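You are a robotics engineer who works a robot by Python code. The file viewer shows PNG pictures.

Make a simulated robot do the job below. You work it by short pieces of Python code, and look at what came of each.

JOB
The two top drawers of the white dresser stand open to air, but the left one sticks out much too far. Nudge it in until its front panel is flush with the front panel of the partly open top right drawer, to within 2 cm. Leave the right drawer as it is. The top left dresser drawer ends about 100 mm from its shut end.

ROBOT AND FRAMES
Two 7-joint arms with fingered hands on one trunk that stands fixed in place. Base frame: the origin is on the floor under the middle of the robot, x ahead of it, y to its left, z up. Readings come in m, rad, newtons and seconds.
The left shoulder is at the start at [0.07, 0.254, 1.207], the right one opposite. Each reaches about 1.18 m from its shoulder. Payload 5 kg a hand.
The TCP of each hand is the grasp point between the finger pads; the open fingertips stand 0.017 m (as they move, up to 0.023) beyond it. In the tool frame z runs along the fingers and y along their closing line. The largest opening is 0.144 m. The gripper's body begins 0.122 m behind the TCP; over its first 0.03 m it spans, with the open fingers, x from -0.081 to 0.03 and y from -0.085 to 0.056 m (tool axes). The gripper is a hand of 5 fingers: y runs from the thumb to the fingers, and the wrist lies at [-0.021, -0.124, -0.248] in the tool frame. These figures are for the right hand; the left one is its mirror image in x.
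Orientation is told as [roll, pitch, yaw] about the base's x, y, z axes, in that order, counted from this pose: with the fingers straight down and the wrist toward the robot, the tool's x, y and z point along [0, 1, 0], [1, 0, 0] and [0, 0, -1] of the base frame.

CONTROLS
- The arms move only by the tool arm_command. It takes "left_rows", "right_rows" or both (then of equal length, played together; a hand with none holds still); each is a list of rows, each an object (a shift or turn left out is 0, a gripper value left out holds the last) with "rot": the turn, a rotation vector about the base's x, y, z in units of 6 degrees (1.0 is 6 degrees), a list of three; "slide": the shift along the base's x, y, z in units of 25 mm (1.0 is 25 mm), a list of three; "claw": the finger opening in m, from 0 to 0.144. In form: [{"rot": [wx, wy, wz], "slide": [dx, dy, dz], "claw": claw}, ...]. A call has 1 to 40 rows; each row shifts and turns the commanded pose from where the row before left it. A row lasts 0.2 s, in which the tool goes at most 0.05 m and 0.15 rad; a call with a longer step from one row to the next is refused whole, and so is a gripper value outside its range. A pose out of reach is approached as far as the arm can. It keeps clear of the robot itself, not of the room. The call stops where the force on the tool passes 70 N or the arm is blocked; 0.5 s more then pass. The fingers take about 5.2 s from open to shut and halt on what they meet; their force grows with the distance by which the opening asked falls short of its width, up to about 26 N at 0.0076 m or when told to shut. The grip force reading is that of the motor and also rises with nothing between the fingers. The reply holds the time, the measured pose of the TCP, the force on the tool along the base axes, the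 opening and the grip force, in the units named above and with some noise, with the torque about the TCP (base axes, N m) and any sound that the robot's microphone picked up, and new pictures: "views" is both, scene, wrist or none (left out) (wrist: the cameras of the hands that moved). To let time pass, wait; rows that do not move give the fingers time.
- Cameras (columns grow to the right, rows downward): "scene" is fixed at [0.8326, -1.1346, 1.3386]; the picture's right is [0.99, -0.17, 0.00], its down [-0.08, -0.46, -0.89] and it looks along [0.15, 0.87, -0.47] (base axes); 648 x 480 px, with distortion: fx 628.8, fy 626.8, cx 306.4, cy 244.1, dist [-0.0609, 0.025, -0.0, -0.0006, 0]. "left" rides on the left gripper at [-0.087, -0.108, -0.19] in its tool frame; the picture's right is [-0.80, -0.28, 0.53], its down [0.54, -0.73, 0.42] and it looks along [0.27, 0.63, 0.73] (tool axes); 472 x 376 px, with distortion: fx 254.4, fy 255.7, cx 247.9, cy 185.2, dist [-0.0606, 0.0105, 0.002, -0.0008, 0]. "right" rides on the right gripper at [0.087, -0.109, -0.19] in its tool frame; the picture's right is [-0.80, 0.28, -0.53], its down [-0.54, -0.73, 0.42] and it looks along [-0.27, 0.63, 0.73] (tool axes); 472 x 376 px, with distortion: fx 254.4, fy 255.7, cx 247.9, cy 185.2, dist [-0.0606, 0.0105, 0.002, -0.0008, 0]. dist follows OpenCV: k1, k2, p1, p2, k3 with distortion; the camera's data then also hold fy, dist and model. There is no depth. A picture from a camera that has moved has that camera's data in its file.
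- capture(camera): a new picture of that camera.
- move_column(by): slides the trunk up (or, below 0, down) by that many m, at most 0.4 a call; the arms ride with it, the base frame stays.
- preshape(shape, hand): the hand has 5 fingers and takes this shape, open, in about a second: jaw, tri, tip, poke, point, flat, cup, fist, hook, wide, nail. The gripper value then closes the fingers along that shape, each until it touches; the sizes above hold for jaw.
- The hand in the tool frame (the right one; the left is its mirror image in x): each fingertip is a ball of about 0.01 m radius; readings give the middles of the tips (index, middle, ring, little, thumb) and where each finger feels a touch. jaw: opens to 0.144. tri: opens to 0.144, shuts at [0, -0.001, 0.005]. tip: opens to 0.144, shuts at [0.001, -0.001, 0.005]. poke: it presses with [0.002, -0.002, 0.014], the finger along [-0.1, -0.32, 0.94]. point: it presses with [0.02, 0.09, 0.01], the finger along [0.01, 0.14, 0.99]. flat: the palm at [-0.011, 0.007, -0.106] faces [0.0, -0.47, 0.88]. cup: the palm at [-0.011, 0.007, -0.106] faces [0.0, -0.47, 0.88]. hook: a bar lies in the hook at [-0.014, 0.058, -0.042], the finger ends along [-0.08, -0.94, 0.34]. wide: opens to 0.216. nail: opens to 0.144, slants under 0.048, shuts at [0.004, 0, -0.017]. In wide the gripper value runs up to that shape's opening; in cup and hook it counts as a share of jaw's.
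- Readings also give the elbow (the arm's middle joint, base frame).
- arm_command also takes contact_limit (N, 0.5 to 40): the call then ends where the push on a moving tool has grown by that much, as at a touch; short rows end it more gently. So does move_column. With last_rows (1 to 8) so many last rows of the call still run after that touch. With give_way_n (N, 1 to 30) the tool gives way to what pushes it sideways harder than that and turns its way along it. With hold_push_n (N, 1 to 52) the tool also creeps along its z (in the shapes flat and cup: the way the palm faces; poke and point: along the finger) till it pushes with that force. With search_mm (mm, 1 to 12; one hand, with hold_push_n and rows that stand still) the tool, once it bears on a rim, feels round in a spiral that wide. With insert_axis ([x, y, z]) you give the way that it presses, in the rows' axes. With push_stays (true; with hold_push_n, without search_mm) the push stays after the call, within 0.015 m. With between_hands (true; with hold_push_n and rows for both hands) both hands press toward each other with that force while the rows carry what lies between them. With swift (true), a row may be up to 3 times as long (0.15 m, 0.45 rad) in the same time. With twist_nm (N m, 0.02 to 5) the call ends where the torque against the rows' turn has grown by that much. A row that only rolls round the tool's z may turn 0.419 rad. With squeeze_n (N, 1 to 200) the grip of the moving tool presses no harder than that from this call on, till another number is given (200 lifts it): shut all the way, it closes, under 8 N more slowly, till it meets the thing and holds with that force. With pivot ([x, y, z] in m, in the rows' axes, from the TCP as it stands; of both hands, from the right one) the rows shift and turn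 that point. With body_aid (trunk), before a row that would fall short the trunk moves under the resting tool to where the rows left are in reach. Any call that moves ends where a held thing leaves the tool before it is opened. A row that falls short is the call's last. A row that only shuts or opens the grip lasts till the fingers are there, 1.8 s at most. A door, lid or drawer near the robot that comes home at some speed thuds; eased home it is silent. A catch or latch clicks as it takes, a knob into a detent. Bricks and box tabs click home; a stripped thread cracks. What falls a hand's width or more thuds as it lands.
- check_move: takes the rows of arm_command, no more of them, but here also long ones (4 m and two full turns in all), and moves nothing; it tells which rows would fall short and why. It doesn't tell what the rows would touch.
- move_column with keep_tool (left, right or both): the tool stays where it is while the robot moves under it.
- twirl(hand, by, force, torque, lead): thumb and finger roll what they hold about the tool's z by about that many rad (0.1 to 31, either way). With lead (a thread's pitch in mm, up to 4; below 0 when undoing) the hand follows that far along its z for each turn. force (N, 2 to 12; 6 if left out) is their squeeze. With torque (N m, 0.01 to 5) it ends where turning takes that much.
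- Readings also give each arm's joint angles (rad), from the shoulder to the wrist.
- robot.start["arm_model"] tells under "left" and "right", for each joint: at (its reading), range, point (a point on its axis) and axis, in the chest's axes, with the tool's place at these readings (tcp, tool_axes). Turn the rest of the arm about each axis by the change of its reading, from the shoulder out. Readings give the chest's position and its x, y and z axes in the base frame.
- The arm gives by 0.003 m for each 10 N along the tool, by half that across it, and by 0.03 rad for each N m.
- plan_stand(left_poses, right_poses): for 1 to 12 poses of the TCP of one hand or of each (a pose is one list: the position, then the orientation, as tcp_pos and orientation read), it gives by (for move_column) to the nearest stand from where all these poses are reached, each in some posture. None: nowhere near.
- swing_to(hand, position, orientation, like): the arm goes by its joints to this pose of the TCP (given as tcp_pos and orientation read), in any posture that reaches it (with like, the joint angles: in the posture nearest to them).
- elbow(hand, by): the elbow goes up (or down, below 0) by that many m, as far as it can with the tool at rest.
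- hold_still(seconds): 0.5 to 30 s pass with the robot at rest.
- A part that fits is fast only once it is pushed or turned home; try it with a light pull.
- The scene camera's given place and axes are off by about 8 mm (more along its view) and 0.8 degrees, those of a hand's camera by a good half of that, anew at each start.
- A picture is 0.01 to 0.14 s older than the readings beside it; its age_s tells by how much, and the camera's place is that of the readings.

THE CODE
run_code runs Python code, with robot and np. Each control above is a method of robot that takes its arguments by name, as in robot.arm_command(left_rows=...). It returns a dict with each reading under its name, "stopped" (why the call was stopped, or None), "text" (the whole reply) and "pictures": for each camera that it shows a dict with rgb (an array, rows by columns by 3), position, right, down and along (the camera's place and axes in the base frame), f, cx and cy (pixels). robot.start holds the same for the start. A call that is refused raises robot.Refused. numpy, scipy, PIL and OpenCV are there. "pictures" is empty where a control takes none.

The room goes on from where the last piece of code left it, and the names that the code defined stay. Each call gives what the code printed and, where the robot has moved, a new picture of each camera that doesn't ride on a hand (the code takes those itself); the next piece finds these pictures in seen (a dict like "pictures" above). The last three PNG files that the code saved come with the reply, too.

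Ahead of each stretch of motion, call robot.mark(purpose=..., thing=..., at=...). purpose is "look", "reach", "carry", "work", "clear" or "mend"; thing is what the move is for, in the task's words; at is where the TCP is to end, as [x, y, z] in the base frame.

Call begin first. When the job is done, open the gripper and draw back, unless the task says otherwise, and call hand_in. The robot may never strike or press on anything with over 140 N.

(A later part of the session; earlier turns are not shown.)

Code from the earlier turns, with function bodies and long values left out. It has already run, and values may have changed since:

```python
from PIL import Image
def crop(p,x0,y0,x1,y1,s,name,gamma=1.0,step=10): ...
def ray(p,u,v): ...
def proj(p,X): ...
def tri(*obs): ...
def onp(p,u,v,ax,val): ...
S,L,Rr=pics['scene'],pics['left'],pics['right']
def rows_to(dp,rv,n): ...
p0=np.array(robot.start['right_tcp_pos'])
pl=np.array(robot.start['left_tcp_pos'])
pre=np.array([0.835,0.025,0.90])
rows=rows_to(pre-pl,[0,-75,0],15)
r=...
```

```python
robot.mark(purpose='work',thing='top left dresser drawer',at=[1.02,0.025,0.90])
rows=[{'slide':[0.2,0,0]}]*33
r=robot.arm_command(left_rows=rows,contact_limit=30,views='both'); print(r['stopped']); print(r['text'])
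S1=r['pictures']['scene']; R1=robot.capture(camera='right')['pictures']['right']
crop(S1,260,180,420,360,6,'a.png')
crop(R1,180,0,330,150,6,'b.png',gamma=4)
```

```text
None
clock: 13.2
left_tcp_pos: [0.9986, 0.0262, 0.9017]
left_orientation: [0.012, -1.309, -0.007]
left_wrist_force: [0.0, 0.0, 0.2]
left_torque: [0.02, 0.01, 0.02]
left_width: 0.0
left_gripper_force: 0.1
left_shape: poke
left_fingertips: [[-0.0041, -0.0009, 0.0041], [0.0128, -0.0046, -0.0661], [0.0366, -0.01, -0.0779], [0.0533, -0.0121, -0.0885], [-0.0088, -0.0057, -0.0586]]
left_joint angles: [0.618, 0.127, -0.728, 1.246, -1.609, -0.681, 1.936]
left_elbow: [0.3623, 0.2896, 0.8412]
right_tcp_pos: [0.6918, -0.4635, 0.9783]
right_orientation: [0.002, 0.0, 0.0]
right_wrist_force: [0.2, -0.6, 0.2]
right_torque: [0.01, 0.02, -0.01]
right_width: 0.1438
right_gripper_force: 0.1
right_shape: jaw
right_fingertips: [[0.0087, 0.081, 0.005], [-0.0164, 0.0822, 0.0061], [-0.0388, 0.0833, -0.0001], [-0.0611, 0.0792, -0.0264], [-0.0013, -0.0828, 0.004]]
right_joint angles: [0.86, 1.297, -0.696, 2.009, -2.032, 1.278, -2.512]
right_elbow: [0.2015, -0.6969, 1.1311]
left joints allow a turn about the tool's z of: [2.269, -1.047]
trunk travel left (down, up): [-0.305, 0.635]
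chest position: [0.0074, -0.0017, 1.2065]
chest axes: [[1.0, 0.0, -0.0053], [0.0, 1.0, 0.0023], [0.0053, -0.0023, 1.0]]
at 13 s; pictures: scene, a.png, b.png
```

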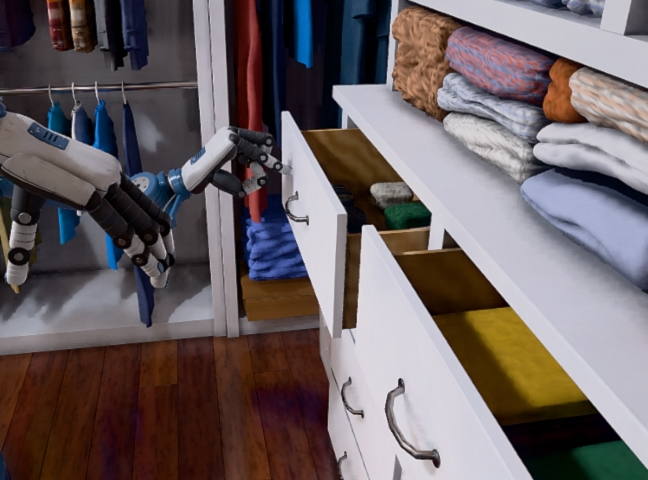

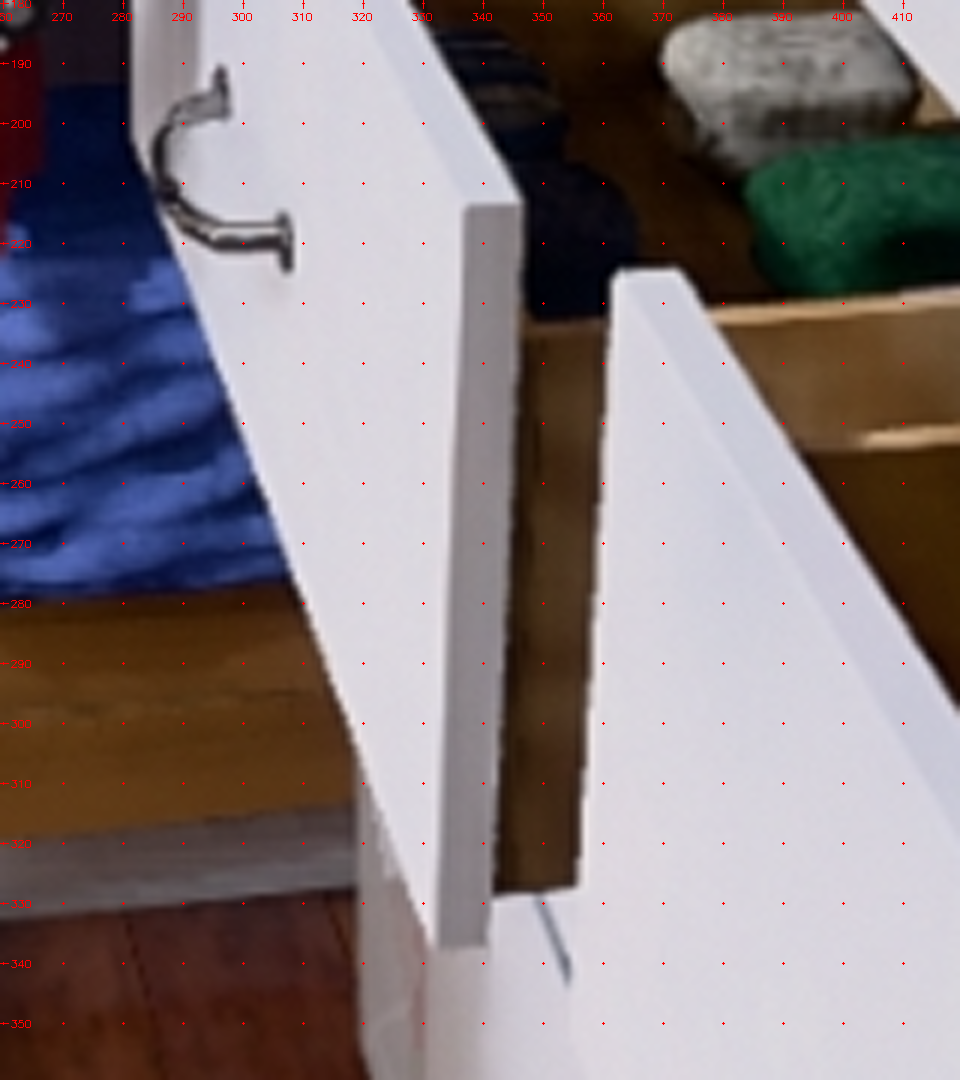

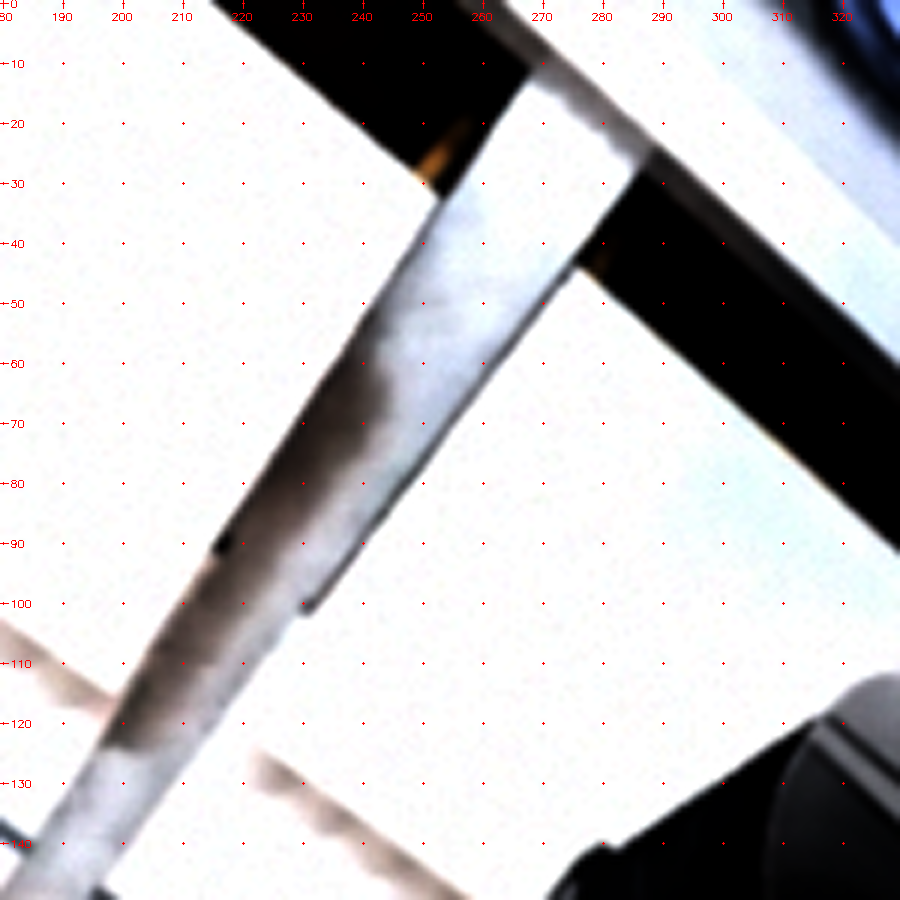

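```python
for n,(p,u,v) in dict(LfR=(S1,337,213.8),LbR=(S1,346.7,213.2),RfL=(S1,362,224.7),RbL=(S1,372.5,224.3),rL1=(R1,215,0.5),rL2=(R1,253,33),rR1=(R1,276,43.5),rR2=(R1,329,91.5)).items():
    print(n,onp(p,u,v,2,0.974))
```

```text
LfR [ 1.0069 -0.3691  0.974 ]
LbR [ 1.0204 -0.3694  0.974 ]
RfL [ 1.0323 -0.4083  0.974 ]
RbL [ 1.0463 -0.4095  0.974 ]
rL1 [ 1.0344 -0.279   0.974 ]
rL2 [ 1.0335 -0.3569  0.974 ]
rR1 [ 1.0632 -0.3988  0.974 ]
rR2 [ 1.0606 -0.5321  0.974 ]
at 13 s; pictures: none, as the robot has not moved
```

```python
robot.mark(purpose='work',thing='top left dresser drawer',at=[1.026,0.025,0.90])
rows=[{'slide':[d/25,0,0]} for d in [4,5,5,5,4,2.5,1.5]]
r=robot.arm_command(left_rows=rows,contact_limit=30,views='scene'); print(r['stopped'],r['left_tcp_pos'],r['left_wrist_force'])
S2=r['pictures']['scene']; R2=robot.capture(camera='right')['pictures']['right']
crop(S2,280,180,440,360,6,'a.png')
crop(R2,180,0,330,150,6,'b.png',gamma=4)
```

```text
None [1.0252, 0.026, 0.9008] [-0.4, -0.5, 0.3]
at 15 s; pictures: scene, a.png, b.png
```

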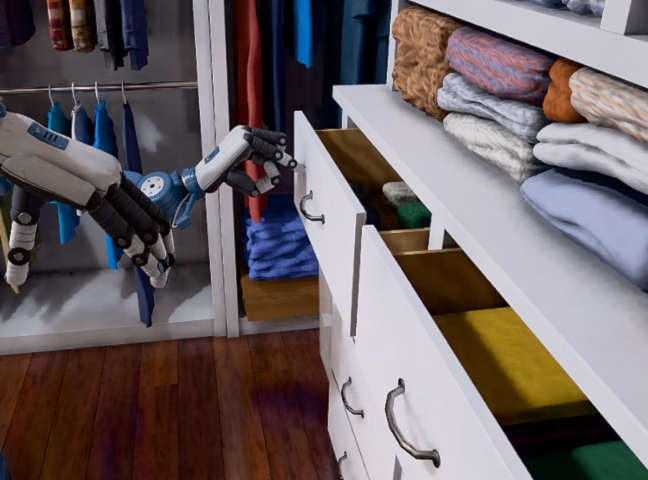

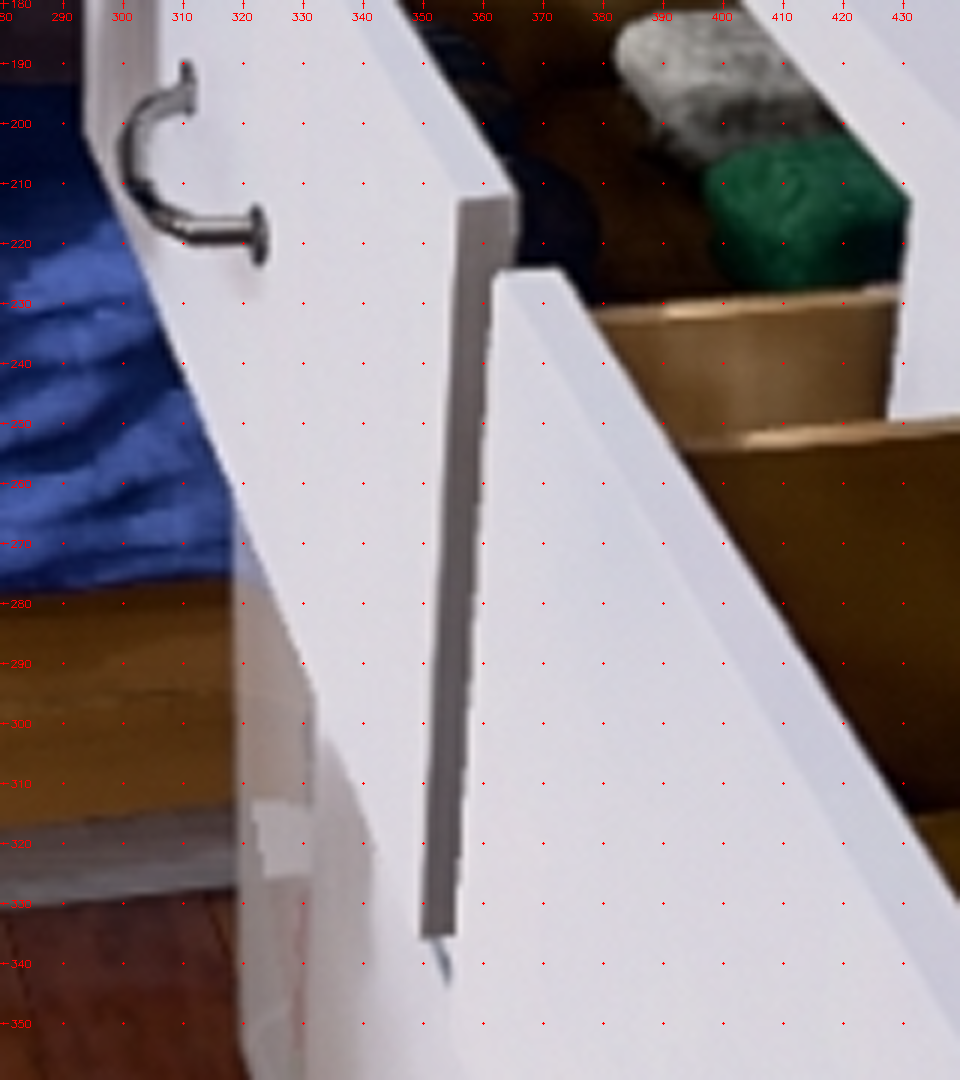

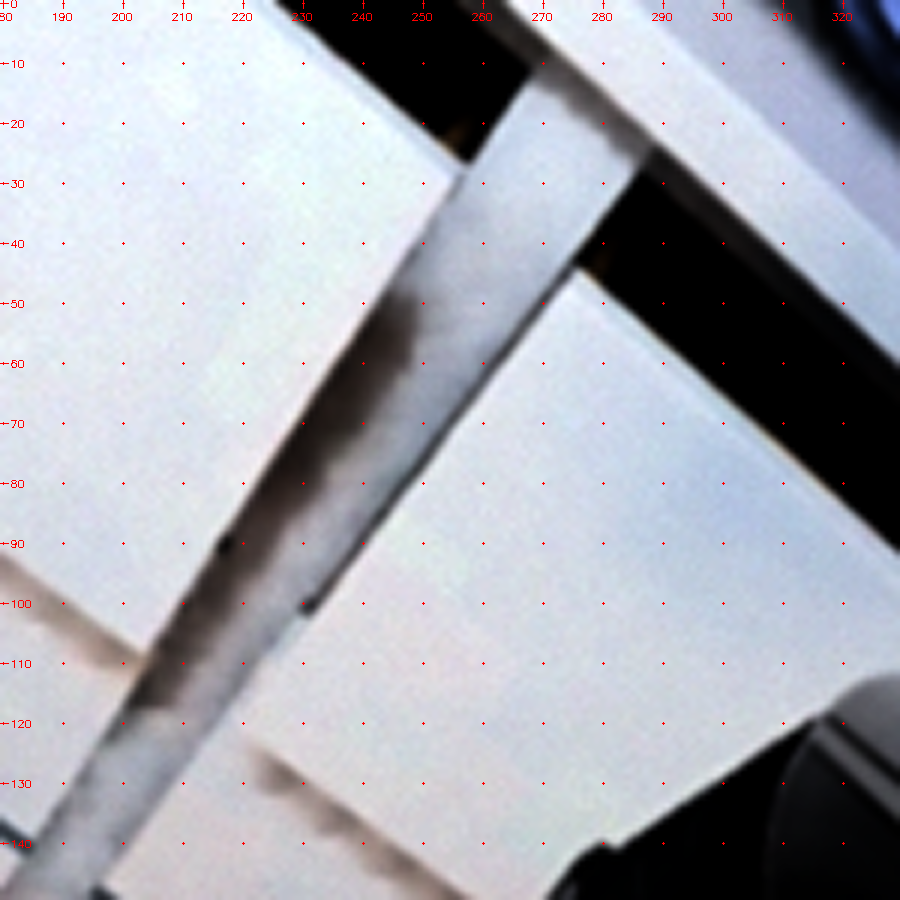

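```python
m={n:onp(p,u,v,2,0.974) for n,(p,u,v) in dict(LfR=(S2,356,212.6),RfL=(S2,362,224.7),rL2=(R2,257.5,27.5),rR1=(R2,276,43.5)).items()}
d1=m['RfL'][0]-m['LfR'][0]; d2=m['rR1'][0]-m['rL2'][0]; print(m,d1,d2)
if abs(d1)<0.008 and abs(d2)<0.008:
    robot.mark(purpose='clear',thing='top left dresser drawer',at=[0.845,0.026,0.90])
    r=robot.arm_command(left_rows=rows_to([-0.18,0,0],[0,0,0],8)); print(r['stopped'],r['left_tcp_pos'])
    r=robot.preshape(shape='jaw',hand='left'); print(r['stopped'],r['left_width'],r['left_wrist_force'])
    S3=robot.capture(camera='scene')['pictures']['scene']
    crop(S3,280,180,440,360,6,'a.png')
```

```text
{'LfR': array([ 1.0336, -0.3697,  0.974 ]), 'RfL': array([ 1.0323, -0.4083,  0.974 ]), 'rL2': array([ 1.0628, -0.3569,  0.974 ]), 'rR1': array([ 1.0633, -0.3989,  0.974 ])} -0.0013000000000000789 0.0004999999999999449
None [0.8465, 0.0266, 0.9012]
None 0.137 [-0.1, 0.0, 0.6]
at 18 s; pictures: scene, a.png
```

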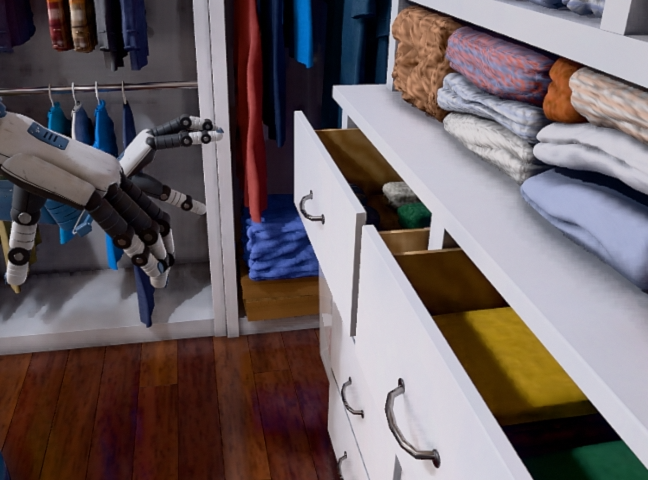

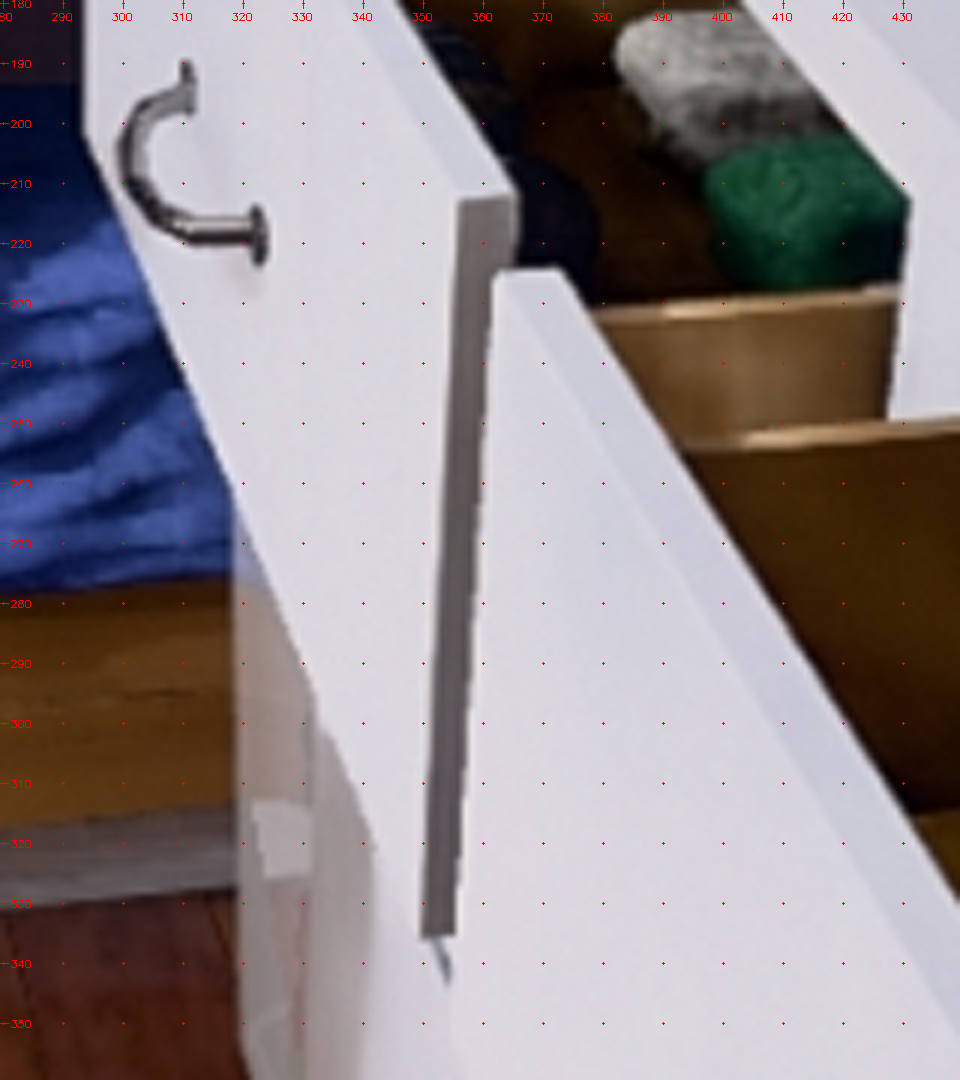

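Request:
hand_in()

```text
Handed in.
```

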